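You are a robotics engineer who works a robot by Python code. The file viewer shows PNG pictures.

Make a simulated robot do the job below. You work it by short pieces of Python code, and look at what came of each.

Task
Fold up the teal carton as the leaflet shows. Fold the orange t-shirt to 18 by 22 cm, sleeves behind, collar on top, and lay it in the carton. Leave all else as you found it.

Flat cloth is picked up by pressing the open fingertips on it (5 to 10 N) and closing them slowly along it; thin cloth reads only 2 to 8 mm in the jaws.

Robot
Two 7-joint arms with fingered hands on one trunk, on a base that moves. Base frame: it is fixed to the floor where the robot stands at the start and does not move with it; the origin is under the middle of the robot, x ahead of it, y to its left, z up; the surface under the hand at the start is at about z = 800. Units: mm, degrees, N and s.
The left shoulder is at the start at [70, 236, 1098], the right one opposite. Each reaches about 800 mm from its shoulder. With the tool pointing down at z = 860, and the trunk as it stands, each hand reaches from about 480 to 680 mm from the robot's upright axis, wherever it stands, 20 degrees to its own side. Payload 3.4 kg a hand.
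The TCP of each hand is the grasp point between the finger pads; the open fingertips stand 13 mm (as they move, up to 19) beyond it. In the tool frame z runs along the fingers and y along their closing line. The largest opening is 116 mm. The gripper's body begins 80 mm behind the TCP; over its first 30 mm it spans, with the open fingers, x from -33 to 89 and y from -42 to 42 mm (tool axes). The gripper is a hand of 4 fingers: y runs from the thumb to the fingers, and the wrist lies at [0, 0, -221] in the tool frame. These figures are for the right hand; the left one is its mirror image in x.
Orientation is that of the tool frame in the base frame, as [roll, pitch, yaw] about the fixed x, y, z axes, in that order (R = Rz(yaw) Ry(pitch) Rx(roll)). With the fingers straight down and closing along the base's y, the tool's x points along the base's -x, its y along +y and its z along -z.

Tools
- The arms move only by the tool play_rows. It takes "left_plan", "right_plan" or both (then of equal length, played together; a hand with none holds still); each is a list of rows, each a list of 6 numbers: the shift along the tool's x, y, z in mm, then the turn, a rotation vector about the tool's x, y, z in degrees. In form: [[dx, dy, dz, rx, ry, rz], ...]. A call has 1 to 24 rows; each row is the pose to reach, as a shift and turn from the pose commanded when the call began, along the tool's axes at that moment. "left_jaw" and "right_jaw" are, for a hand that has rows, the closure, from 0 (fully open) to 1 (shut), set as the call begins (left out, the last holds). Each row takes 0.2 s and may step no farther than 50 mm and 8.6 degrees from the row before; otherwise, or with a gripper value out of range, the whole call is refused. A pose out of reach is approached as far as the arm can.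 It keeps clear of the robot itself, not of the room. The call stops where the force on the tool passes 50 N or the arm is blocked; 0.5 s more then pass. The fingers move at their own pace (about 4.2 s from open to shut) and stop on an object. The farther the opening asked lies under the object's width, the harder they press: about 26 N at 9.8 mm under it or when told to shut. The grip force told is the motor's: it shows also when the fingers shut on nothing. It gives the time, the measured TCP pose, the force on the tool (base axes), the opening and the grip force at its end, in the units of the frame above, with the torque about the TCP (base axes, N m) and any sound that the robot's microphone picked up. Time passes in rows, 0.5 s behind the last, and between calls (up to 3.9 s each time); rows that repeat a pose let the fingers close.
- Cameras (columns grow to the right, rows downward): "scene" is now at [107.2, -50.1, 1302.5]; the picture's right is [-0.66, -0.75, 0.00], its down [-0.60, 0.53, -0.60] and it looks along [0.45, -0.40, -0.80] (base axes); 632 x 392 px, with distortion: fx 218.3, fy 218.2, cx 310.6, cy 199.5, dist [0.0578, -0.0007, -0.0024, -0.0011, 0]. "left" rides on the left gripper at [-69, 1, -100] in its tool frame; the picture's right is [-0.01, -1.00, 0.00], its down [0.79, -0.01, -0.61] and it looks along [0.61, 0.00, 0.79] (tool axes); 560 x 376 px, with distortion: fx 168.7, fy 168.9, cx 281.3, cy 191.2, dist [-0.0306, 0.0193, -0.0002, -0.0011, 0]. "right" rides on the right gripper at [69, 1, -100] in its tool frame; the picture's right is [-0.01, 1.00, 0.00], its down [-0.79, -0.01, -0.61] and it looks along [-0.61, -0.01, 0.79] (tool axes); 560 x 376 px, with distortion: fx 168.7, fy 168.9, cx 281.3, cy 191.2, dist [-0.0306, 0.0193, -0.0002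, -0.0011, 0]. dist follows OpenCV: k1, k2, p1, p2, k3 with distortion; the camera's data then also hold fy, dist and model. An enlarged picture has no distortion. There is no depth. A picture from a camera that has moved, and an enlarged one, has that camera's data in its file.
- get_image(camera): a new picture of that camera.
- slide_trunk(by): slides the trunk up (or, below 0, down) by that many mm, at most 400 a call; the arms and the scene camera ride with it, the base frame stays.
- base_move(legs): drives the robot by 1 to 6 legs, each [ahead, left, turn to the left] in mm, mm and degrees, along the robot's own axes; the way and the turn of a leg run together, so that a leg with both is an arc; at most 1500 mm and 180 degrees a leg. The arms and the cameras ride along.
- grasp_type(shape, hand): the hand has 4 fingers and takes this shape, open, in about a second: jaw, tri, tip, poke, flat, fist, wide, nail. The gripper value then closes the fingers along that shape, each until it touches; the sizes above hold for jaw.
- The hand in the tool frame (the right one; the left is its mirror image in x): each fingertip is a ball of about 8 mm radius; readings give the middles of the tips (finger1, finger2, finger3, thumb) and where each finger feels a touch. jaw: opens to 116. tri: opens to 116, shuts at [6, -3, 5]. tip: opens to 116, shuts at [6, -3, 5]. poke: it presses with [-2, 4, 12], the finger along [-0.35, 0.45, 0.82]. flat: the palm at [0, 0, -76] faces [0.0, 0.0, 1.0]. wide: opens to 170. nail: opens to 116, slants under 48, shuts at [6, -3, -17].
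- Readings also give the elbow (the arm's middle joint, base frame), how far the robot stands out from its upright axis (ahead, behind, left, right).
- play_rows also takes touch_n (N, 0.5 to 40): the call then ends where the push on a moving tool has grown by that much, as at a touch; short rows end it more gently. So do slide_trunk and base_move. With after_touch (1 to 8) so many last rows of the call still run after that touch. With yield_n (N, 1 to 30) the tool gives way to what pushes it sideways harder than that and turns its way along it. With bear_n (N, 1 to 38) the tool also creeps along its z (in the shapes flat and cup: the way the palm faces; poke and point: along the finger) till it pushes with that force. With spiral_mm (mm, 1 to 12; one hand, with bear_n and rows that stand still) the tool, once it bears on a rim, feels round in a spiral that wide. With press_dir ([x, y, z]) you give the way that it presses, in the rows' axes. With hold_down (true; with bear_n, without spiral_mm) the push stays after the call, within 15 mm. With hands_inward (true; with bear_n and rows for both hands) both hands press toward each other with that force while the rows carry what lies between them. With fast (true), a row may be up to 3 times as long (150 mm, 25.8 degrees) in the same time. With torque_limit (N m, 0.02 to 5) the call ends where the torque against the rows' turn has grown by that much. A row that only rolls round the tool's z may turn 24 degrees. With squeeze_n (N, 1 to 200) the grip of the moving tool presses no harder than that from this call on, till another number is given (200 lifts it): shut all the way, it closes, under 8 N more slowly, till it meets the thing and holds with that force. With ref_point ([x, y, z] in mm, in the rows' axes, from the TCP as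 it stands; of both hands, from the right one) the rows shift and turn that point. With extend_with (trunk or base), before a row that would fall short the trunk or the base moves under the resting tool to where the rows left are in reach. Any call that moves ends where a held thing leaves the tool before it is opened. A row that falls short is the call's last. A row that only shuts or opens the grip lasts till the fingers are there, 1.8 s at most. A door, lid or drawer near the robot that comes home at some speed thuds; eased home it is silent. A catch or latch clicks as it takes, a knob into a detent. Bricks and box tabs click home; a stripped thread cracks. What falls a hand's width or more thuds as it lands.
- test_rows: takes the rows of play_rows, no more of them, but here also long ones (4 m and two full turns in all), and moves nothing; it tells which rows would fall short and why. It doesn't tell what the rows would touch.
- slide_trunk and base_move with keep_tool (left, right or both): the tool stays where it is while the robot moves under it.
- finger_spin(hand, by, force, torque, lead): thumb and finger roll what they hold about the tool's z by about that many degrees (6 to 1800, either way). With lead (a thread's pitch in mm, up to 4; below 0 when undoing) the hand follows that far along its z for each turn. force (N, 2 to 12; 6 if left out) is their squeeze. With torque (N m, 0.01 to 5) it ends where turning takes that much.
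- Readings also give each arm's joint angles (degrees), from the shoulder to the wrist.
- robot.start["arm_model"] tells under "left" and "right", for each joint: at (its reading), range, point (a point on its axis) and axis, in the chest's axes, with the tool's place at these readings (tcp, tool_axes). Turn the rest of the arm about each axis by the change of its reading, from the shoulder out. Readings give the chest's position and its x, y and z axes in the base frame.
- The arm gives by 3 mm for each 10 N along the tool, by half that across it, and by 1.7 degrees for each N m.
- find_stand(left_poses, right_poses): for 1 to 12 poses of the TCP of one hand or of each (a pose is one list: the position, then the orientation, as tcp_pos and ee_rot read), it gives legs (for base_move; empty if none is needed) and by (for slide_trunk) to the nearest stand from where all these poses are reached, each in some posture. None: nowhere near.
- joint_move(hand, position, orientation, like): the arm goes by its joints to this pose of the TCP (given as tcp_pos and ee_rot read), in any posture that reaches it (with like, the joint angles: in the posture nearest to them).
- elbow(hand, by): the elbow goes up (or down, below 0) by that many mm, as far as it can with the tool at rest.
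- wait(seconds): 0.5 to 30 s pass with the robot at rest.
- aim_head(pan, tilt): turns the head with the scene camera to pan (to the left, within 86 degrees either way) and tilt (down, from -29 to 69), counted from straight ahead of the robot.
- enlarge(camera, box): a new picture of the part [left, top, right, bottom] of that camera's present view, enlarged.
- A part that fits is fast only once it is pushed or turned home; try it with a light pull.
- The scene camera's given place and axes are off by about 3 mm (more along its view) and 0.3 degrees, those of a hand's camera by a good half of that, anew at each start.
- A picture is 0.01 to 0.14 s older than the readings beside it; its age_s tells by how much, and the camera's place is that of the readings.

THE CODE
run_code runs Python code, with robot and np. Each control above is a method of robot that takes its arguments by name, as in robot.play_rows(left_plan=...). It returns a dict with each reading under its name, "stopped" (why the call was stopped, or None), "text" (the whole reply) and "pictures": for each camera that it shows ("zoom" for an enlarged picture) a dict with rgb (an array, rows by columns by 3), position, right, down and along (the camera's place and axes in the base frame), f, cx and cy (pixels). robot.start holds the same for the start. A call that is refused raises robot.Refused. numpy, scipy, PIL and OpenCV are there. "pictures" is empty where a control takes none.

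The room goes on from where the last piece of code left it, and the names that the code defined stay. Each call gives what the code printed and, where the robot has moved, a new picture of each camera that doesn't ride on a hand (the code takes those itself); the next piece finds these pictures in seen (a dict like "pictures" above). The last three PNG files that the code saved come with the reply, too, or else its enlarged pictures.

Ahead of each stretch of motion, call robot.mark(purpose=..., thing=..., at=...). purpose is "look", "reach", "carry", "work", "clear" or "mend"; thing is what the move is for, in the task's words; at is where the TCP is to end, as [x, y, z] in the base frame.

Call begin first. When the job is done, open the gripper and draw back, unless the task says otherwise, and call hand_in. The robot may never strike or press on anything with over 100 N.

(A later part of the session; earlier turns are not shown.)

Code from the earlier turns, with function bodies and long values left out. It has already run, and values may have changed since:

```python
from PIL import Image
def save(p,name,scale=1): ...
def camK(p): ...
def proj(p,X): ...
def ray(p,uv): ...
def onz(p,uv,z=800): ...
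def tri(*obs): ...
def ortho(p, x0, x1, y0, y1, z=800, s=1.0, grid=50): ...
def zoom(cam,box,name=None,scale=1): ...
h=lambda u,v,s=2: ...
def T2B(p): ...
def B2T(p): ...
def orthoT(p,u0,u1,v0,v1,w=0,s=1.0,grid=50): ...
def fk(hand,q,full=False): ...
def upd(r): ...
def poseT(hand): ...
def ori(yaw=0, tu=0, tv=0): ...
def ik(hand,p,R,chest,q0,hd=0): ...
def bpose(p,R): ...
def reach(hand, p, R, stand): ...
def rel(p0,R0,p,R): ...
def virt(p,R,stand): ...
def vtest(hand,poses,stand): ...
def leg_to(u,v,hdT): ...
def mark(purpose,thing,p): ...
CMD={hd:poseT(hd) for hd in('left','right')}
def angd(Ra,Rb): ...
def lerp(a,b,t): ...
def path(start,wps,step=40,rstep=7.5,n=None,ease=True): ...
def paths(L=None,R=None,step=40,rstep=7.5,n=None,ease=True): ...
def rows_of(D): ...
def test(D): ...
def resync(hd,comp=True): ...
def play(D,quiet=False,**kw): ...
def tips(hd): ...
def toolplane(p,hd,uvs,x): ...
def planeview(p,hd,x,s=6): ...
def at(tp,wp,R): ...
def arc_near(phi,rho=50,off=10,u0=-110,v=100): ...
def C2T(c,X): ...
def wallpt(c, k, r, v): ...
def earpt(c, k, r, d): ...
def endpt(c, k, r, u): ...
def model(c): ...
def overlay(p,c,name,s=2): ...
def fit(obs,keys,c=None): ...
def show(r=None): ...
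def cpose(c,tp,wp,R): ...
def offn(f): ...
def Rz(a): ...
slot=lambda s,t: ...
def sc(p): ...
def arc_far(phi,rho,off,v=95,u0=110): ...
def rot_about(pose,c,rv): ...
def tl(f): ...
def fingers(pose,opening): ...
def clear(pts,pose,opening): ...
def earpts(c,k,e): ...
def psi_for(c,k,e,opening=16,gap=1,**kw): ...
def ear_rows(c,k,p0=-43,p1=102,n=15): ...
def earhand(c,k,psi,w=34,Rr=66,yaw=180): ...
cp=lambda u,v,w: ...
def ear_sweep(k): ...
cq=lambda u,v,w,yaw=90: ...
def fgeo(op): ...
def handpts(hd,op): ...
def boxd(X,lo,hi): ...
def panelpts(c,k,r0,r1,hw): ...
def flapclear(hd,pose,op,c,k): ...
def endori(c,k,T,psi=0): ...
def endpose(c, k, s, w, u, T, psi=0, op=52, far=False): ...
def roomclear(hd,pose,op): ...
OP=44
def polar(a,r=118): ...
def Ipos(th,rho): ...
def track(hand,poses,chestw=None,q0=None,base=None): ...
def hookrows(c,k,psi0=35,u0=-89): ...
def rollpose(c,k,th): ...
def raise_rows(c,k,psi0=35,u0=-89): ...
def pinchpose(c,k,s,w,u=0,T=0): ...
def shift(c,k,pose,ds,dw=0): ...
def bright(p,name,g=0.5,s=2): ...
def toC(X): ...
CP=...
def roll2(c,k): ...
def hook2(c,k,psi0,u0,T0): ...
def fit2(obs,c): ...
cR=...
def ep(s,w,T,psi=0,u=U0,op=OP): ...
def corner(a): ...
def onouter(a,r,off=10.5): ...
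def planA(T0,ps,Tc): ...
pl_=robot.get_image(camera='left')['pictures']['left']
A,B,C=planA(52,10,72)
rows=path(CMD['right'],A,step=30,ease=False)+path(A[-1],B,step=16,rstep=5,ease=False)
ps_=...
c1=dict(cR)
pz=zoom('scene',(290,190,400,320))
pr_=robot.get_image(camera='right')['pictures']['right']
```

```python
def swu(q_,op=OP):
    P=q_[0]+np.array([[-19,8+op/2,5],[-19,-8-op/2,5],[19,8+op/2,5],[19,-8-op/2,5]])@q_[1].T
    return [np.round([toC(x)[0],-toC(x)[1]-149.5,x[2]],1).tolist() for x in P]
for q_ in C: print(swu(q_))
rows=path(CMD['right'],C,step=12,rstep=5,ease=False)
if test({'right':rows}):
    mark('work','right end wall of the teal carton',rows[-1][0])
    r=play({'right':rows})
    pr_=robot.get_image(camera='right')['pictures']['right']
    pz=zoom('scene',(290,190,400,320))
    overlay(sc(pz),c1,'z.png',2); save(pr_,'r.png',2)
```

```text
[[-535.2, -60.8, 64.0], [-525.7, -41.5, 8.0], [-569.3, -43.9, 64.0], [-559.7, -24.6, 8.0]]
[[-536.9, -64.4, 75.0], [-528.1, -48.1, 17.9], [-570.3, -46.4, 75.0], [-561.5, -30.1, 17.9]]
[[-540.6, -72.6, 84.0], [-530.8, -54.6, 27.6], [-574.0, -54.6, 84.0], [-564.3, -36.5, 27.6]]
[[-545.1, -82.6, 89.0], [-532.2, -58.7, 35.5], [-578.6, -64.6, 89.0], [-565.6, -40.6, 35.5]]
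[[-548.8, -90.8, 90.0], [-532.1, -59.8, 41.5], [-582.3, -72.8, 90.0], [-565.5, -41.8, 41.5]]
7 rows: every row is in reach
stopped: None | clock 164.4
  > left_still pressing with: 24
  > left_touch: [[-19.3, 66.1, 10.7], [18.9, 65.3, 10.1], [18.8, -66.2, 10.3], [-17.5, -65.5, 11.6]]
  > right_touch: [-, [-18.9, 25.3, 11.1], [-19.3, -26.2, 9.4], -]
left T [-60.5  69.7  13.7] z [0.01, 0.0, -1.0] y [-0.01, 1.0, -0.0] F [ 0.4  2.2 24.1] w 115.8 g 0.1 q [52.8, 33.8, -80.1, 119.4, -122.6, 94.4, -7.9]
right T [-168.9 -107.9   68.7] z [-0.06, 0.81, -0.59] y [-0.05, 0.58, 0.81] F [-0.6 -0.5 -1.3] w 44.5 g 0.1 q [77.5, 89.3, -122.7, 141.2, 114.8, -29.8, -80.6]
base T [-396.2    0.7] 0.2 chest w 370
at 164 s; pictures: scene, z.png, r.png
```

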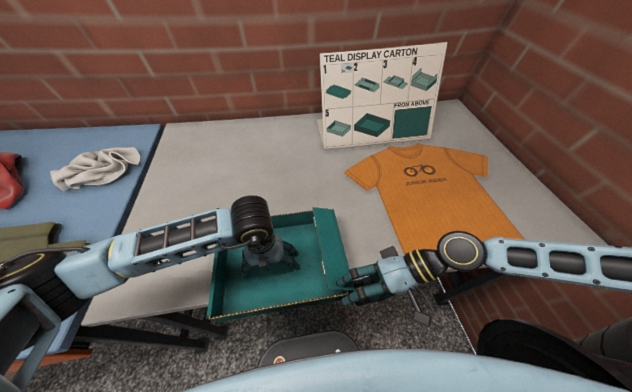

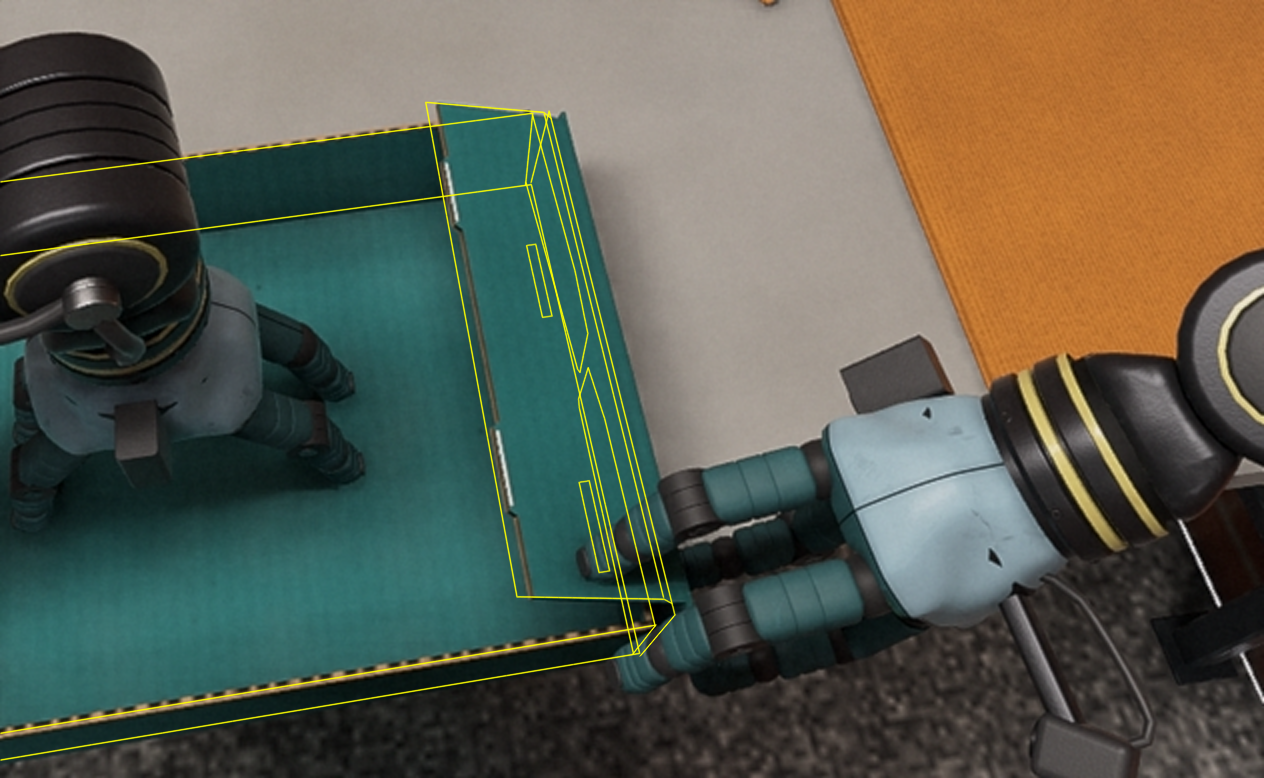

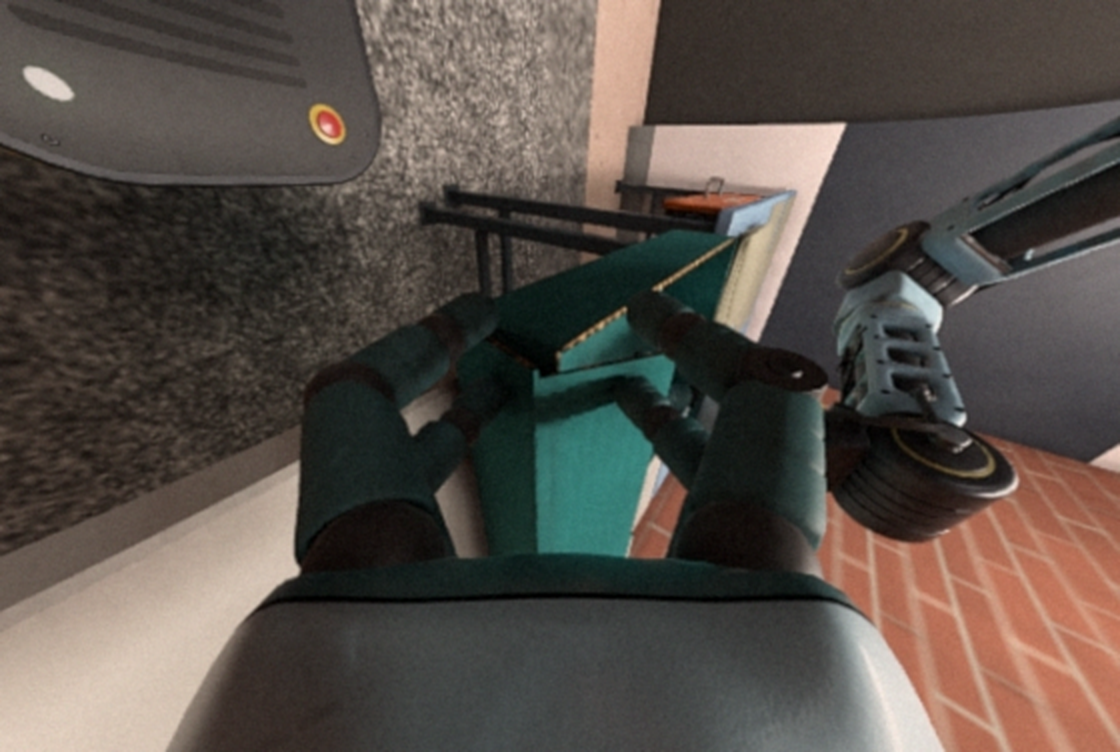

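```python
def swu(q_,op=OP):
    P=q_[0]+np.array([[-19,8+op/2,5],[-19,-8-op/2,5],[19,8+op/2,5],[19,-8-op/2,5]])@q_[1].T
    o=[]
    for x in P:
        y=Rz(-CP['yaw'])@(x-np.array([CP['u'],CP['v'],0])); o.append(np.round([y[0],-y[1]-149.5,y[2]],1).tolist())
    return o
print(swu(poseT('right')))
for th in (75,85,95,105,115,125,135):
    q_=shift(CP,'R',rollpose(CP,'R',th),6); print(th,swu(q_)[:2],round(np.degrees(np.arccos(-q_[1][2,2])),1))
D=[ep(-23,89,52,-4,u=-70),ep(-24,88,50,-3,u=-45),ep(-27,85,45,-1,u=-10)]+[shift(CP,'R',rollpose(CP,'R',th),6) for th in (85,)]
for q_ in D: print(swu(q_))
```

```text
[[-93.7, -21.2, 90.1], [-91.3, 13.9, 41.5], [-131.7, -18.7, 90.0], [-129.3, 16.4, 41.4]]
75 [[19.0, -33.8, 90.7], [19.0, 16.5, 58.0]] 33.1
85 [[19.0, -36.4, 83.8], [19.0, 16.5, 55.6]] 28.1
95 [[19.0, -39.0, 76.7], [19.0, 16.5, 53.8]] 22.4
105 [[19.0, -41.3, 68.8], [19.0, 16.5, 52.7]] 15.6
115 [[19.0, -42.9, 60.2], [19.0, 16.5, 51.4]] 8.4
125 [[19.0, -43.4, 50.6], [19.0, 16.5, 46.7]] 3.7
135 [[19.0, -42.3, 40.4], [19.0, 16.5, 28.5]] 11.5
[[-70.0, -23.0, 89.0], [-67.4, 13.8, 41.7], [-107.9, -20.3, 89.0], [-105.3, 16.5, 41.7]]
[[-45.0, -24.0, 88.0], [-43.0, 14.5, 42.0], [-82.9, -22.0, 88.0], [-80.9, 16.5, 42.0]]
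[[-10.0, -27.0, 85.0], [-9.3, 15.4, 42.6], [-48.0, -26.3, 85.0], [-47.3, 16.1, 42.6]]
[[19.0, -36.4, 83.8], [19.0, 16.5, 55.6], [-19.0, -36.4, 83.8], [-19.0, 16.5, 55.6]]
at 164 s; pictures: none, as the robot has not moved
```

```python
D=[ep(-23,89,52,-4,u=-70),ep(-24,88,49,-3,u=-45),ep(-28,86,42,-1,u=-10),ep(-33,84,34,0,u=12)]+[shift(CP,'R',rollpose(CP,'R',th),6) for th in (88,96,105)]
for q_ in D: print(swu(q_))
rows=path(CMD['right'],D,step=16,rstep=4.5,ease=False)
if test({'right':rows}):
    mark('work','right inner wall of the teal carton',rows[-1][0])
    r=play({'right':rows})
    pr_=robot.get_image(camera='right')['pictures']['right']
    pl_=robot.get_image(camera='left')['pictures']['left']
    pz=zoom('scene',(290,190,400,320),'z.png',2); save(pr_,'r.png',2); save(pl_,'l.png',2)
```

```text
[[-70.0, -23.0, 89.0], [-67.4, 13.8, 41.7], [-107.9, -20.3, 89.0], [-105.3, 16.5, 41.7]]
[[-45.0, -24.0, 88.0], [-42.9, 15.3, 42.7], [-82.9, -22.0, 88.0], [-80.9, 17.3, 42.7]]
[[-10.0, -28.0, 86.0], [-9.2, 16.6, 45.9], [-48.0, -27.3, 86.0], [-47.2, 17.2, 45.9]]
[[12.0, -33.0, 84.0], [12.0, 16.7, 50.4], [-26.0, -33.0, 84.0], [-26.0, 16.7, 50.4]]
[[19.0, -37.0, 81.7], [19.0, 16.5, 54.5], [-19.0, -37.0, 81.7], [-19.0, 16.5, 54.5]]
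[[19.0, -39.3, 75.9], [19.0, 16.5, 53.7], [-19.0, -39.3, 75.9], [-19.0, 16.5, 53.7]]
[[19.0, -41.3, 68.8], [19.0, 16.5, 52.7], [-19.0, -41.3, 68.8], [-19.0, 16.5, 52.7]]
12 rows: every row is in reach
stopped: None | clock 167.5
  > left_still pressing with: 24
  > left_touch: [[-18.4, 66.2, 10.1], [19.4, 66.0, 8.9], [19.5, -66.0, 10.3], [-18.0, -65.3, 9.8]]
  > right_touch: [-, [-15.9, 32.1, 13.3], -, -]
left T [-60.5  69.4  13.5] z [0.01, 0.0, -1.0] y [-0.01, 1.0, 0.0] F [ 1.5  1.9 23.1] w 115.7 g 0.1 q [52.8, 33.7, -80.1, 119.3, -122.6, 94.3, -7.9]
right T [-57.6 -94.1  67.4] z [0.0, 0.27, -0.96] y [-0.02, 0.96, 0.27] F [-1.8 -2.7  5.2] w 43.9 g 0.0 q [89.8, 53.2, -108.7, 130.8, 80.5, -60.4, -12.8]
base T [-396.2    0.7] 0.2 chest w 370
at 168 s; pictures: scene, z.png, r.png, l.png
```

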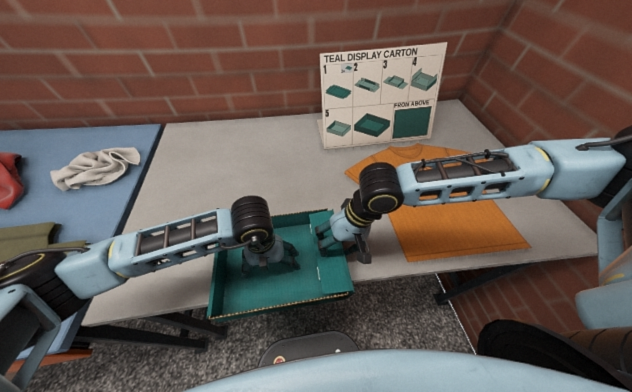

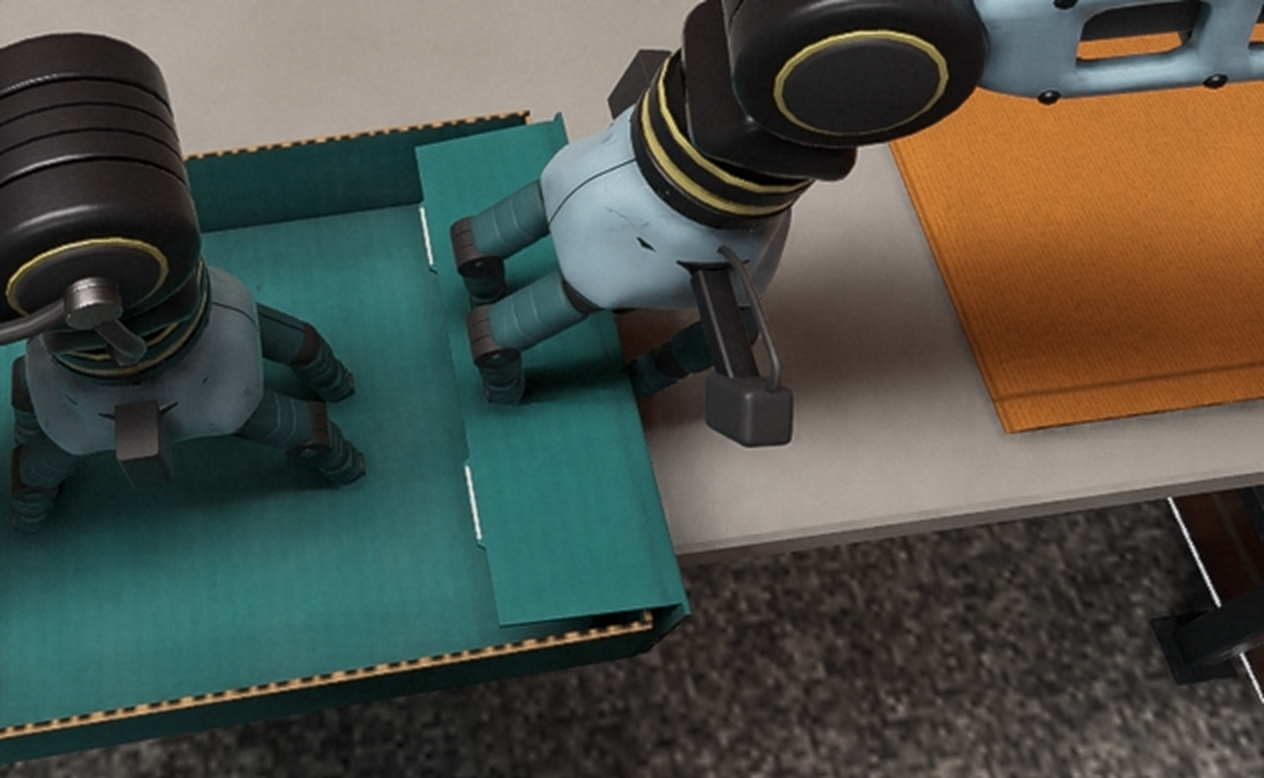

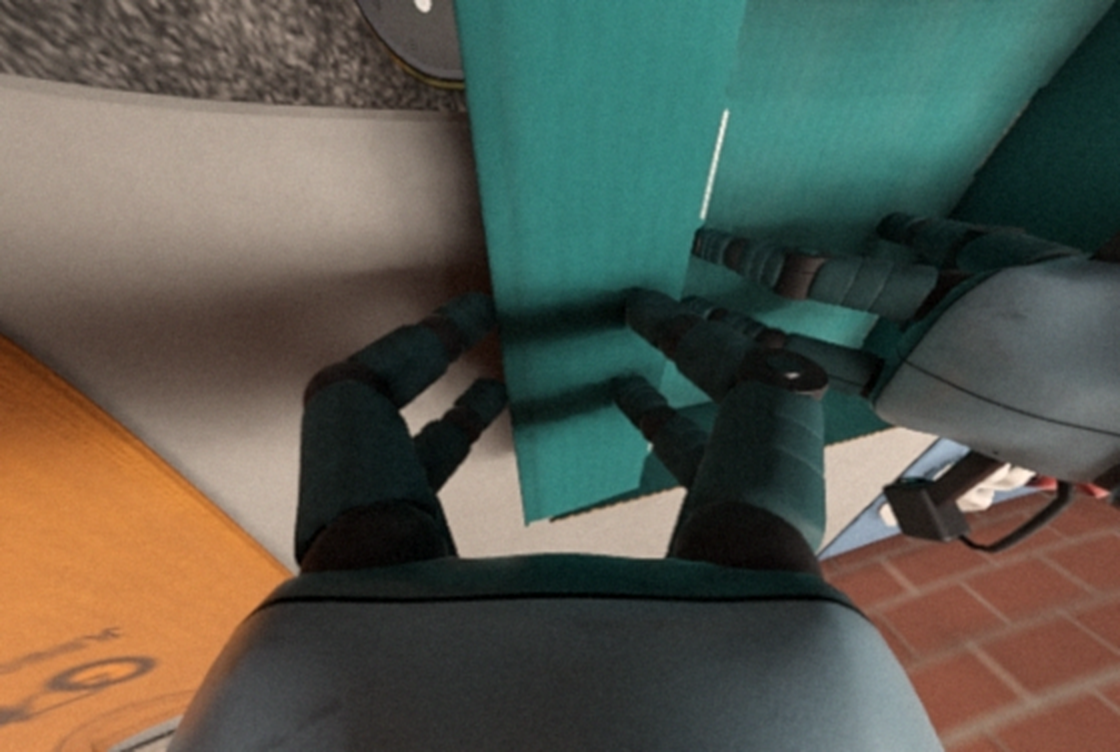

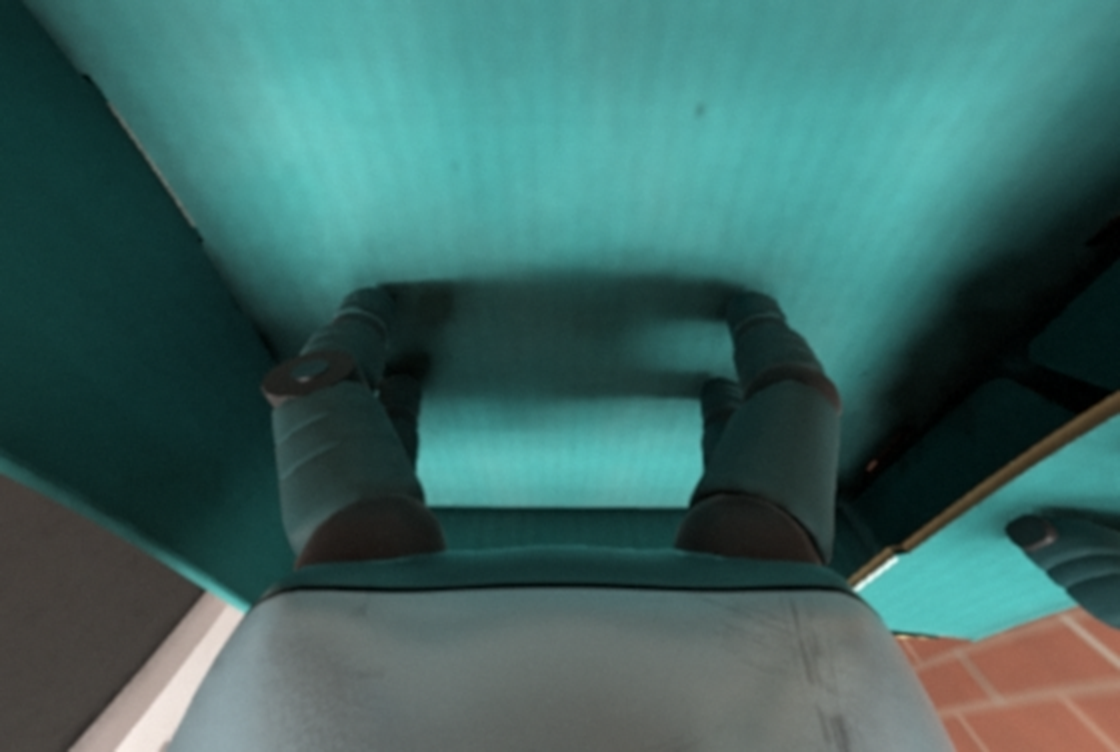

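```python
E=[shift(CP,'R',rollpose(CP,'R',th),6) for th in (112,119,126)]+[endpose(CP,'R',-43,44,0,2.5,0,OP),endpose(CP,'R',-42,39,0,2,0,OP)]
for q_ in E: print(swu(q_)[:2])
rows=path(CMD['right'],E,step=6,rstep=4,ease=False)
if test({'right':rows}):
    r=play({'right':rows},touch_n=14)
    print(swu(poseT('right'))[:2])
    pr_=robot.get_image(camera='right')['pictures']['right']
    pl_=robot.get_image(camera='left')['pictures']['left']
    pz=zoom('scene',(290,190,400,320),'z.png',2); save(pr_,'r.png',2); save(pl_,'l.png',2)
```

```text
[[19.0, -42.3, 62.9], [19.0, 16.5, 51.2]]
[[19.0, -43.3, 56.4], [19.0, 16.5, 51.4]]
[[19.0, -43.3, 49.7], [19.0, 16.5, 45.0]]
[[19.0, -43.0, 44.0], [19.0, 16.9, 41.4]]
[[19.0, -42.0, 39.0], [19.0, 18.0, 36.9]]
6 rows: every row is in reach
stopped: None | clock 169.4
  > left_still pressing with: 24
  > left_touch: [[-18.8, 65.8, 11.4], [19.1, 66.5, 10.7], [19.4, -66.2, 10.1], [-18.4, -66.0, 10.3]]
  > right_touch: [[19.8, 26.0, 9.3], [-19.0, 25.8, 10.2], -, -]
left T [-60.5  69.6  13.6] z [0.01, 0.0, -1.0] y [-0.01, 1.0, 0.0] F [-0.   1.1 23.8] w 115.6 g 0.1 q [52.9, 33.5, -80.1, 119.4, -122.5, 94.7, -7.7]
right T [-57.5 -92.7  44.3] z [0.0, 0.04, -1.0] y [-0.01, 1.0, 0.04] F [-0.2 -0.4  3.8] w 44.2 g 0.1 q [91.5, 39.5, -112.1, 125.5, 78.3, -70.0, -3.0]
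base T [-396.2    0.7] 0.2 chest w 369
[[19.4, -42.2, 40.5], [19.4, 17.7, 38.2]]
at 169 s; pictures: scene, z.png, r.png, l.png
```

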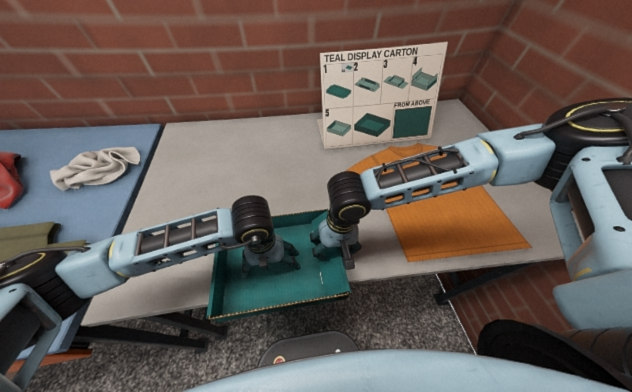

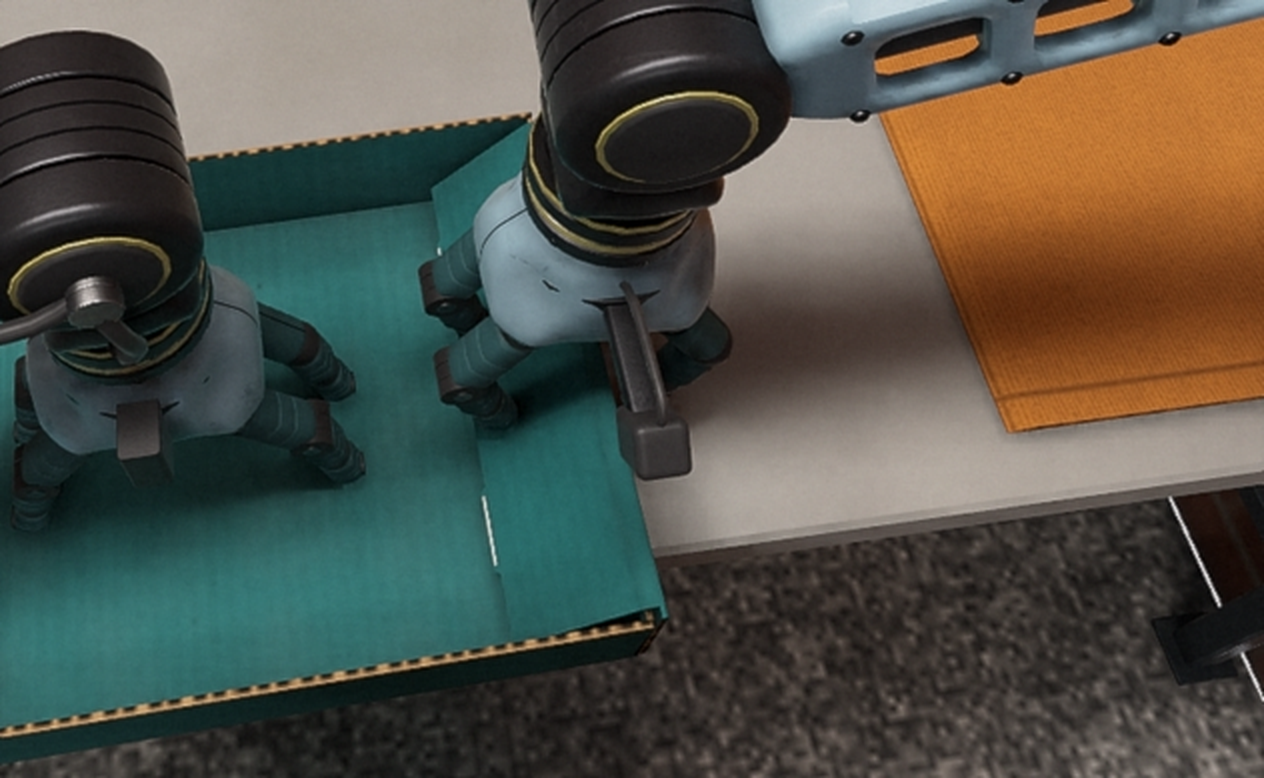

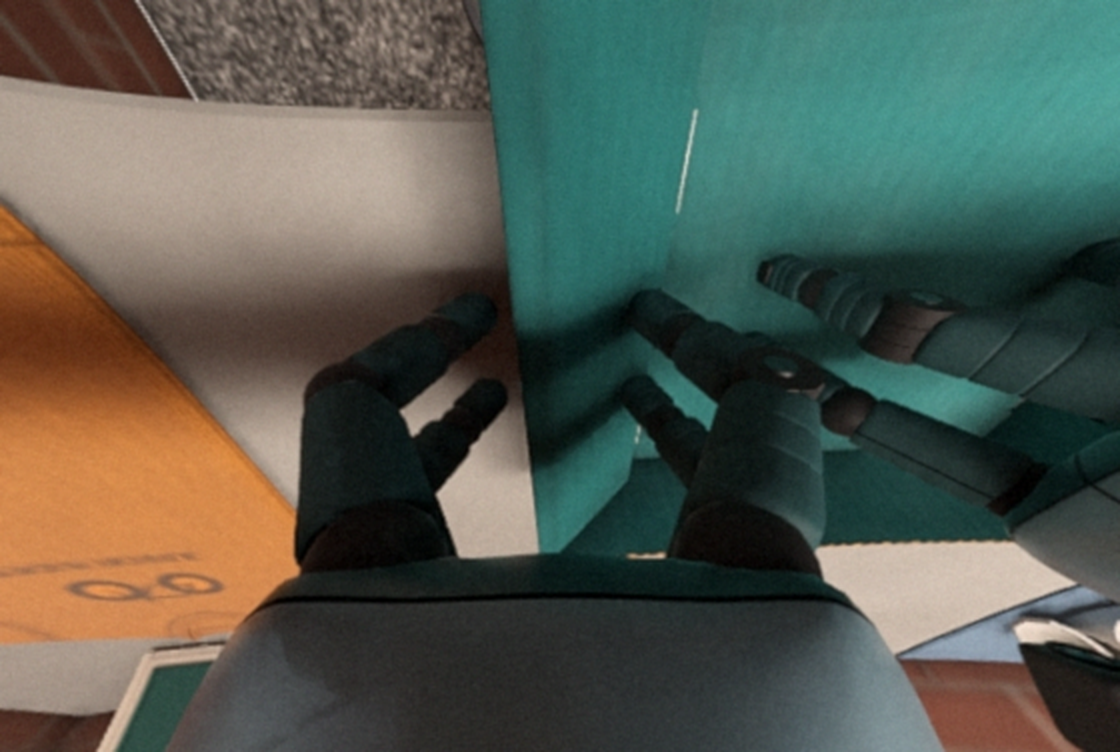

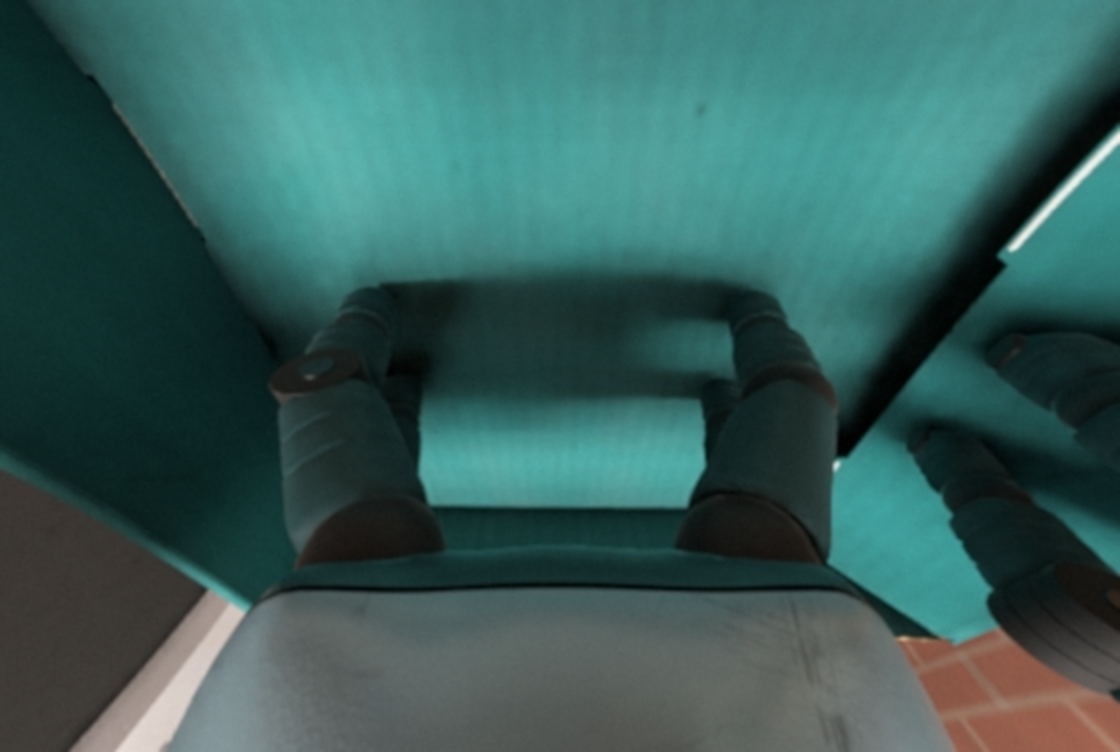

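```python
rows=[pinchpose(CP,'R',s,w,0,T) for s,w,T in((-11,35,1.5),(-9.5,32,1),(-7.5,30,.5),(-5.5,29,0),(-4,28,0),(-2.5,28,0),(-1.5,28,0),(-1.5,28,0),(-1.5,28,0))]
if test({'right':rows}):
    mark('work','right inner wall of the teal carton',rows[-1][0])
    r=play({'right':rows},right_jaw=1,squeeze_n=200)
    pr_=robot.get_image(camera='right')['pictures']['right']
    pl_=robot.get_image(camera='left')['pictures']['left']
    pz=zoom('scene',(290,190,400,320),'z.png',2); save(pr_,'r.png',2); save(pl_,'l.png',2)
```

```text
9 rows: every row is in reach
stopped: None | clock 172.8
  > left_still pressing with: 24
  > left_touch: [[-19.4, 65.9, 10.5], [18.9, 66.1, 9.8], [18.9, -65.6, 9.7], [-19.4, -65.8, 10.8]]
  > right_touch: [[19.2, 20.2, 5.1], [-18.8, 20.3, 5.8], [-20.1, -1.7, 1.7], [19.2, -1.9, 2.6]]
left T [-60.5  69.4  13.5] z [0.01, -0.0, -1.0] y [-0.01, 1.0, -0.0] F [ 0.4  0.4 24.2] w 115.7 g 0.1 q [52.8, 33.8, -80.0, 119.5, -122.5, 94.4, -7.8]
right T [ -57.1 -103.1   32.5] z [-0.0, -0.0, -1.0] y [-0.01, 1.0, -0.0] F [-2.2  1.4  0.5] w 18.3 g 17.6 q [90.7, 39.1, -113.6, 124.5, 77.0, -70.8, -3.2]
base T [-396.2    0.7] 0.2 chest w 369
at 173 s; pictures: scene, z.png, r.png, l.png
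```

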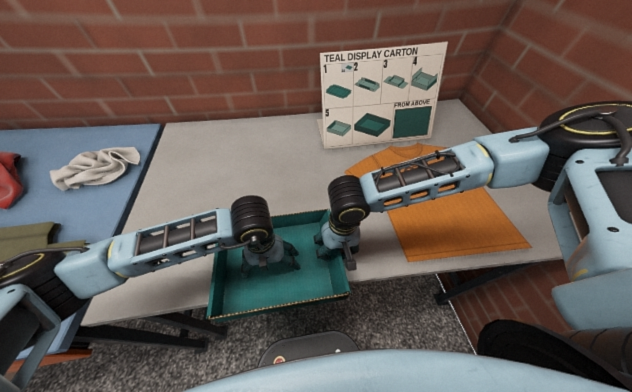

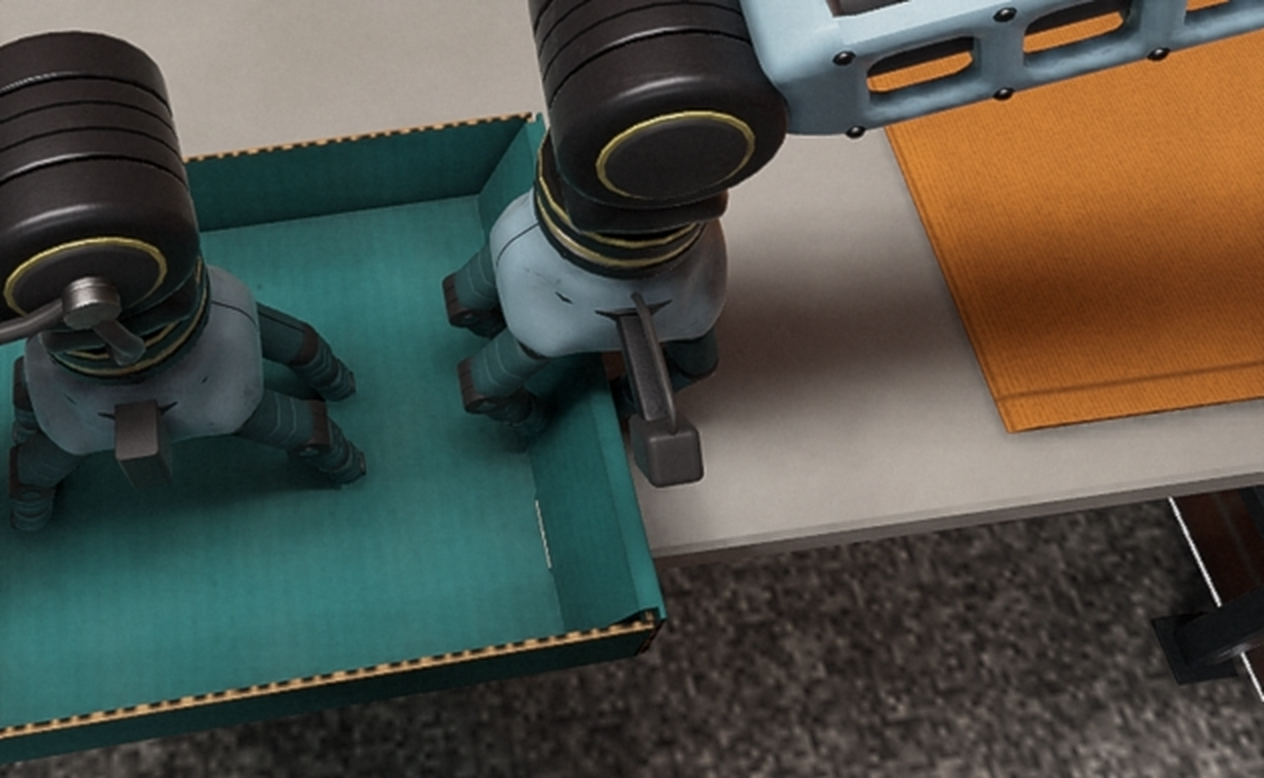

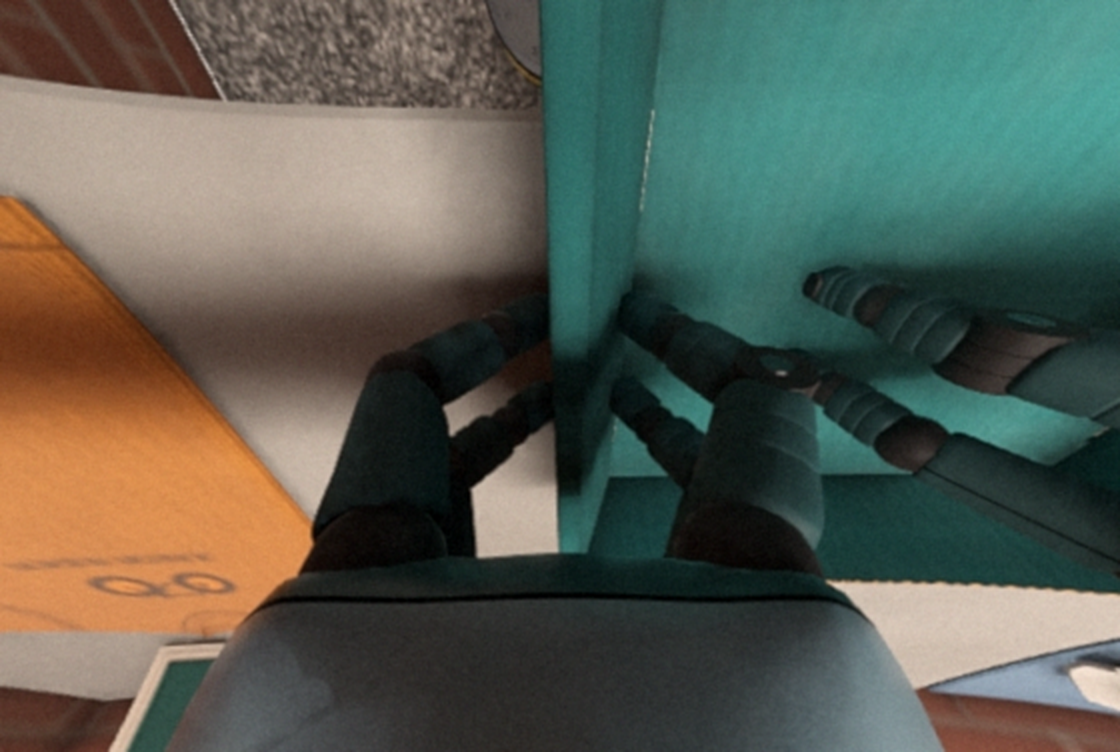

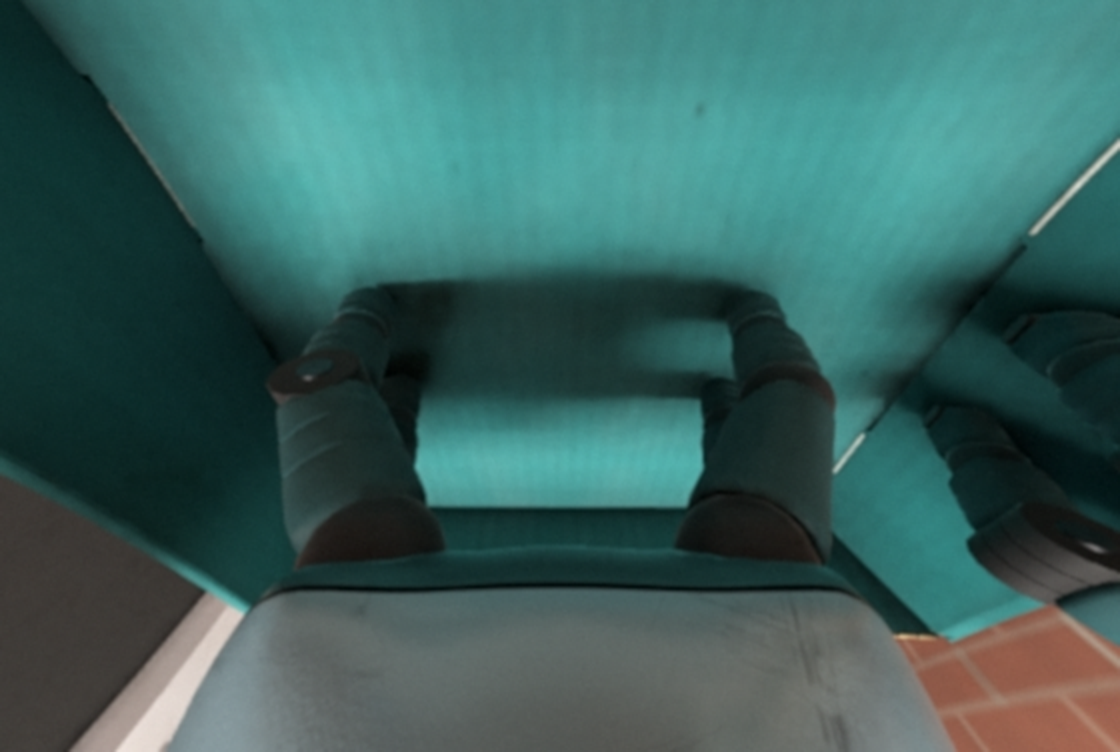

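```python
rows=[pinchpose(CP,'R',s,w,0,0) for s,w in((-1,26),(-0.5,23),(0,20),(0,17),(0,14),(0,12))]
r=play({'right':rows},right_jaw=1,squeeze_n=200)
pr_=robot.get_image(camera='right')['pictures']['right']
pl_=robot.get_image(camera='left')['pictures']['left']
pz=zoom('scene',(290,190,400,320),'z.png',2); save(pr_,'r.png',2); save(pl_,'l.png',2)
```

```text
stopped: None | clock 174.4
  > left_still pressing with: 24
  > left_touch: [[-18.4, 65.9, 11.5], [18.0, 66.2, 9.8], [19.6, -66.4, 9.9], [-19.2, -66.0, 10.9]]
  > right_touch: [[18.9, 20.5, 4.8], [-19.0, 19.4, 4.4], [-19.3, -2.4, 1.0], [19.2, -2.1, 1.7]]
left T [-60.8  69.4  13.6] z [0.01, 0.0, -1.0] y [-0.01, 1.0, 0.0] F [ 3.4  0.5 22.6] w 115.8 g 0.1 q [52.9, 33.6, -80.1, 119.2, -122.6, 94.4, -7.9]
right T [ -57.1 -103.1   30.3] z [0.0, 0.02, -1.0] y [-0.02, 1.0, 0.02] F [-3.8 -2.2 35.4] w 19.5 g 25.9 q [90.0, 40.0, -113.6, 124.5, 76.0, -69.7, -3.8]
base T [-396.2    0.7] 0.2 chest w 369
at 174 s; pictures: scene, z.png, r.png, l.png
```

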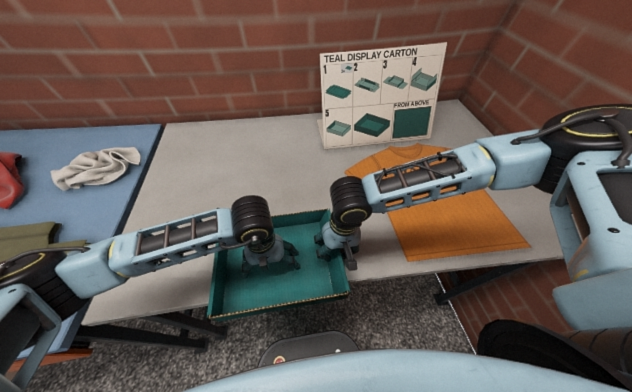

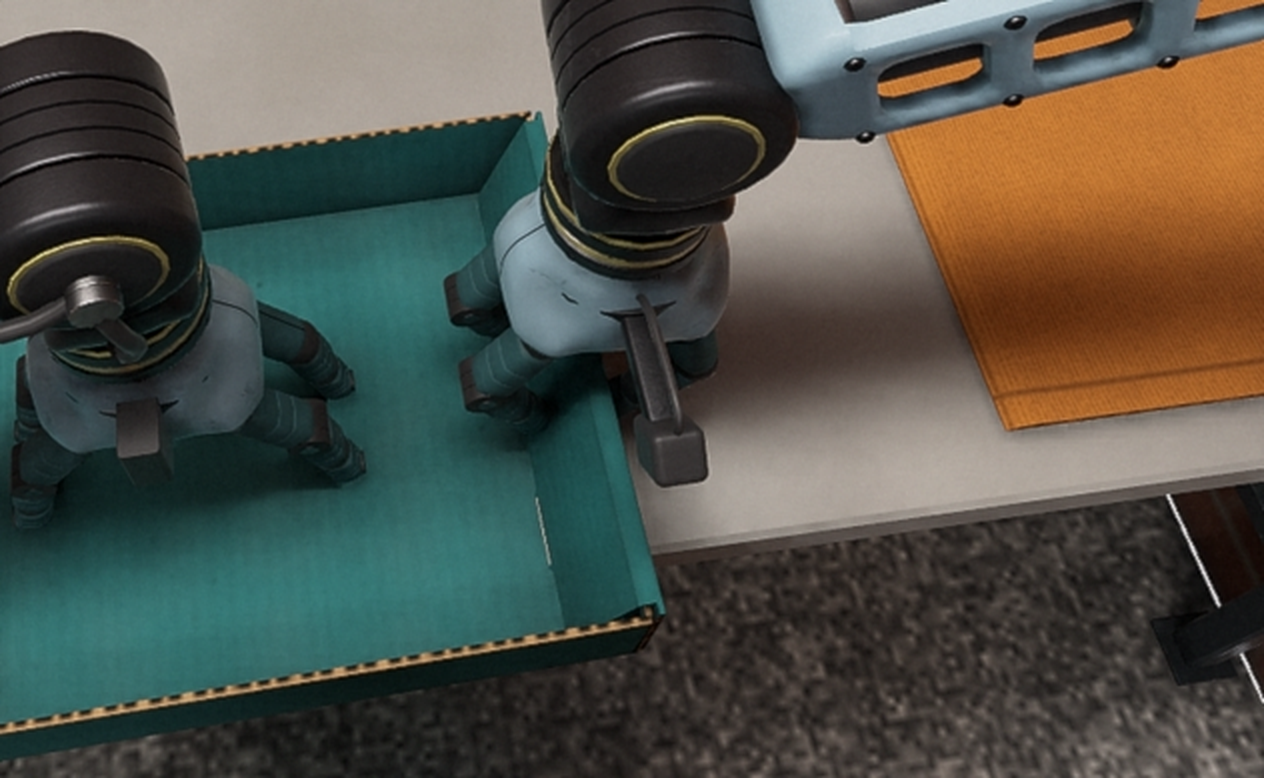

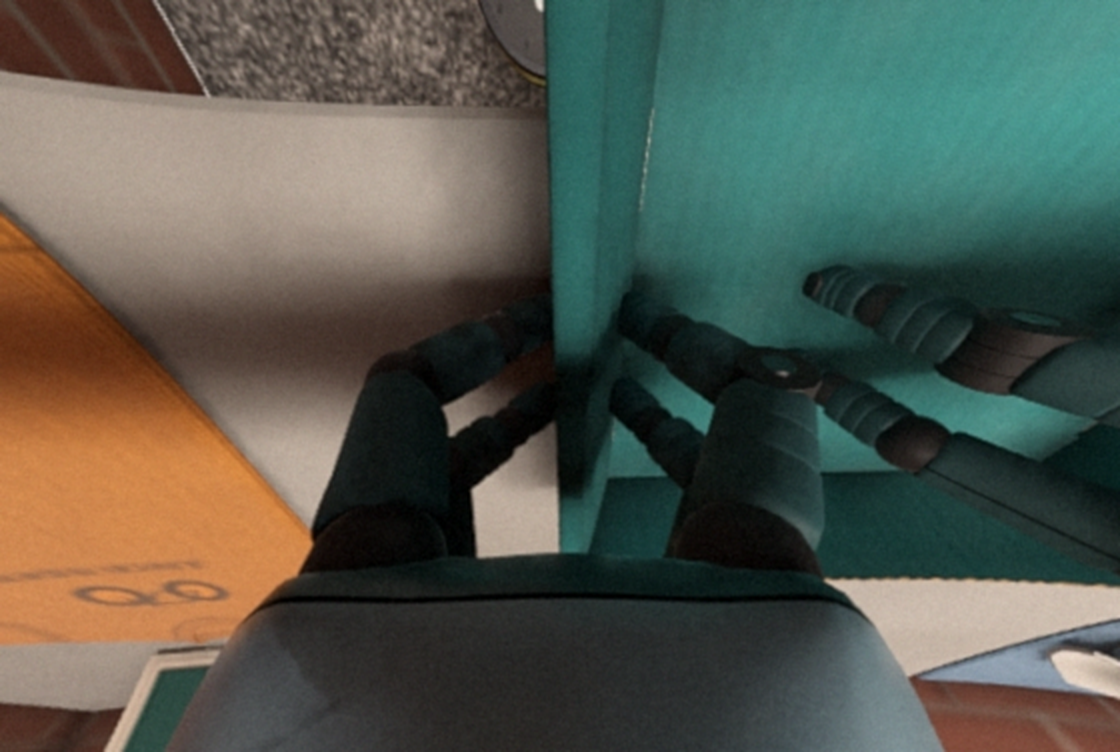

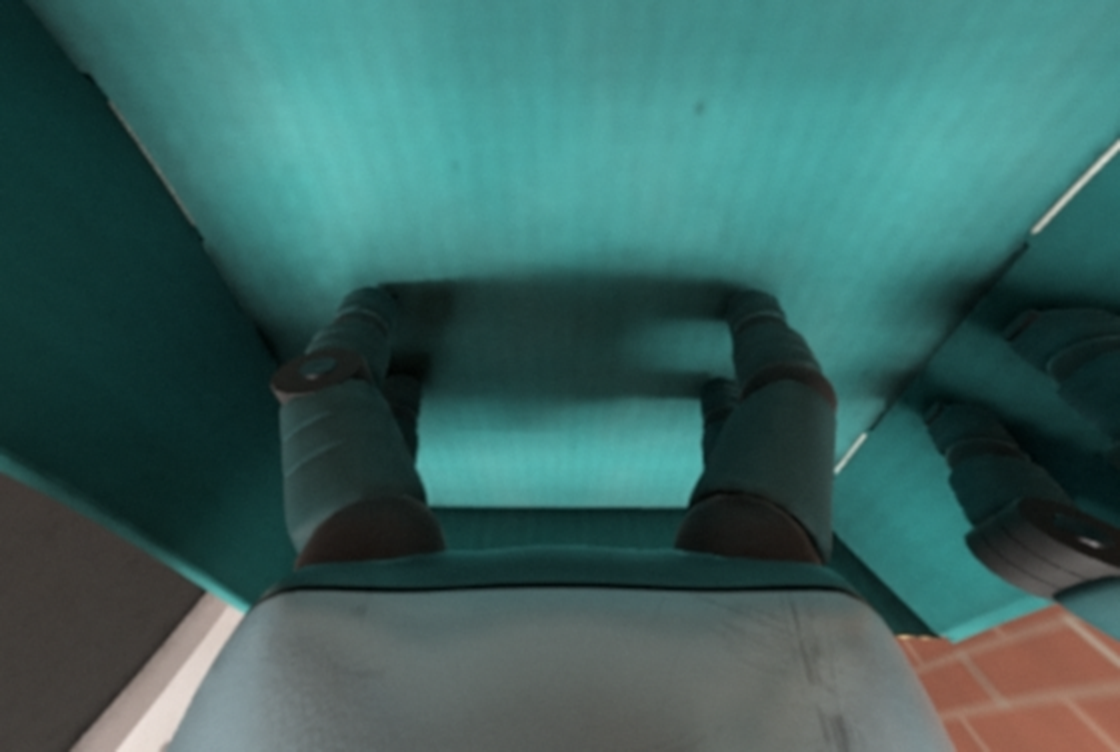

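```python
CMD['right']=rows[-1]
p1=zoom('left',(400,60,560,260)); Image.fromarray(bright(p1['rgb']) if False else p1['rgb']).resize((p1['rgb'].shape[1]*2,p1['rgb'].shape[0]*2),Image.BICUBIC).save('a.png')
p2=zoom('scene',(325,262,365,302)); save(p2,'b.png',2)
p3=zoom('right',(250,0,370,120)); save(p3,'c.png',2)
```

```text
at 174 s; pictures: a.png, b.png, c.png
```

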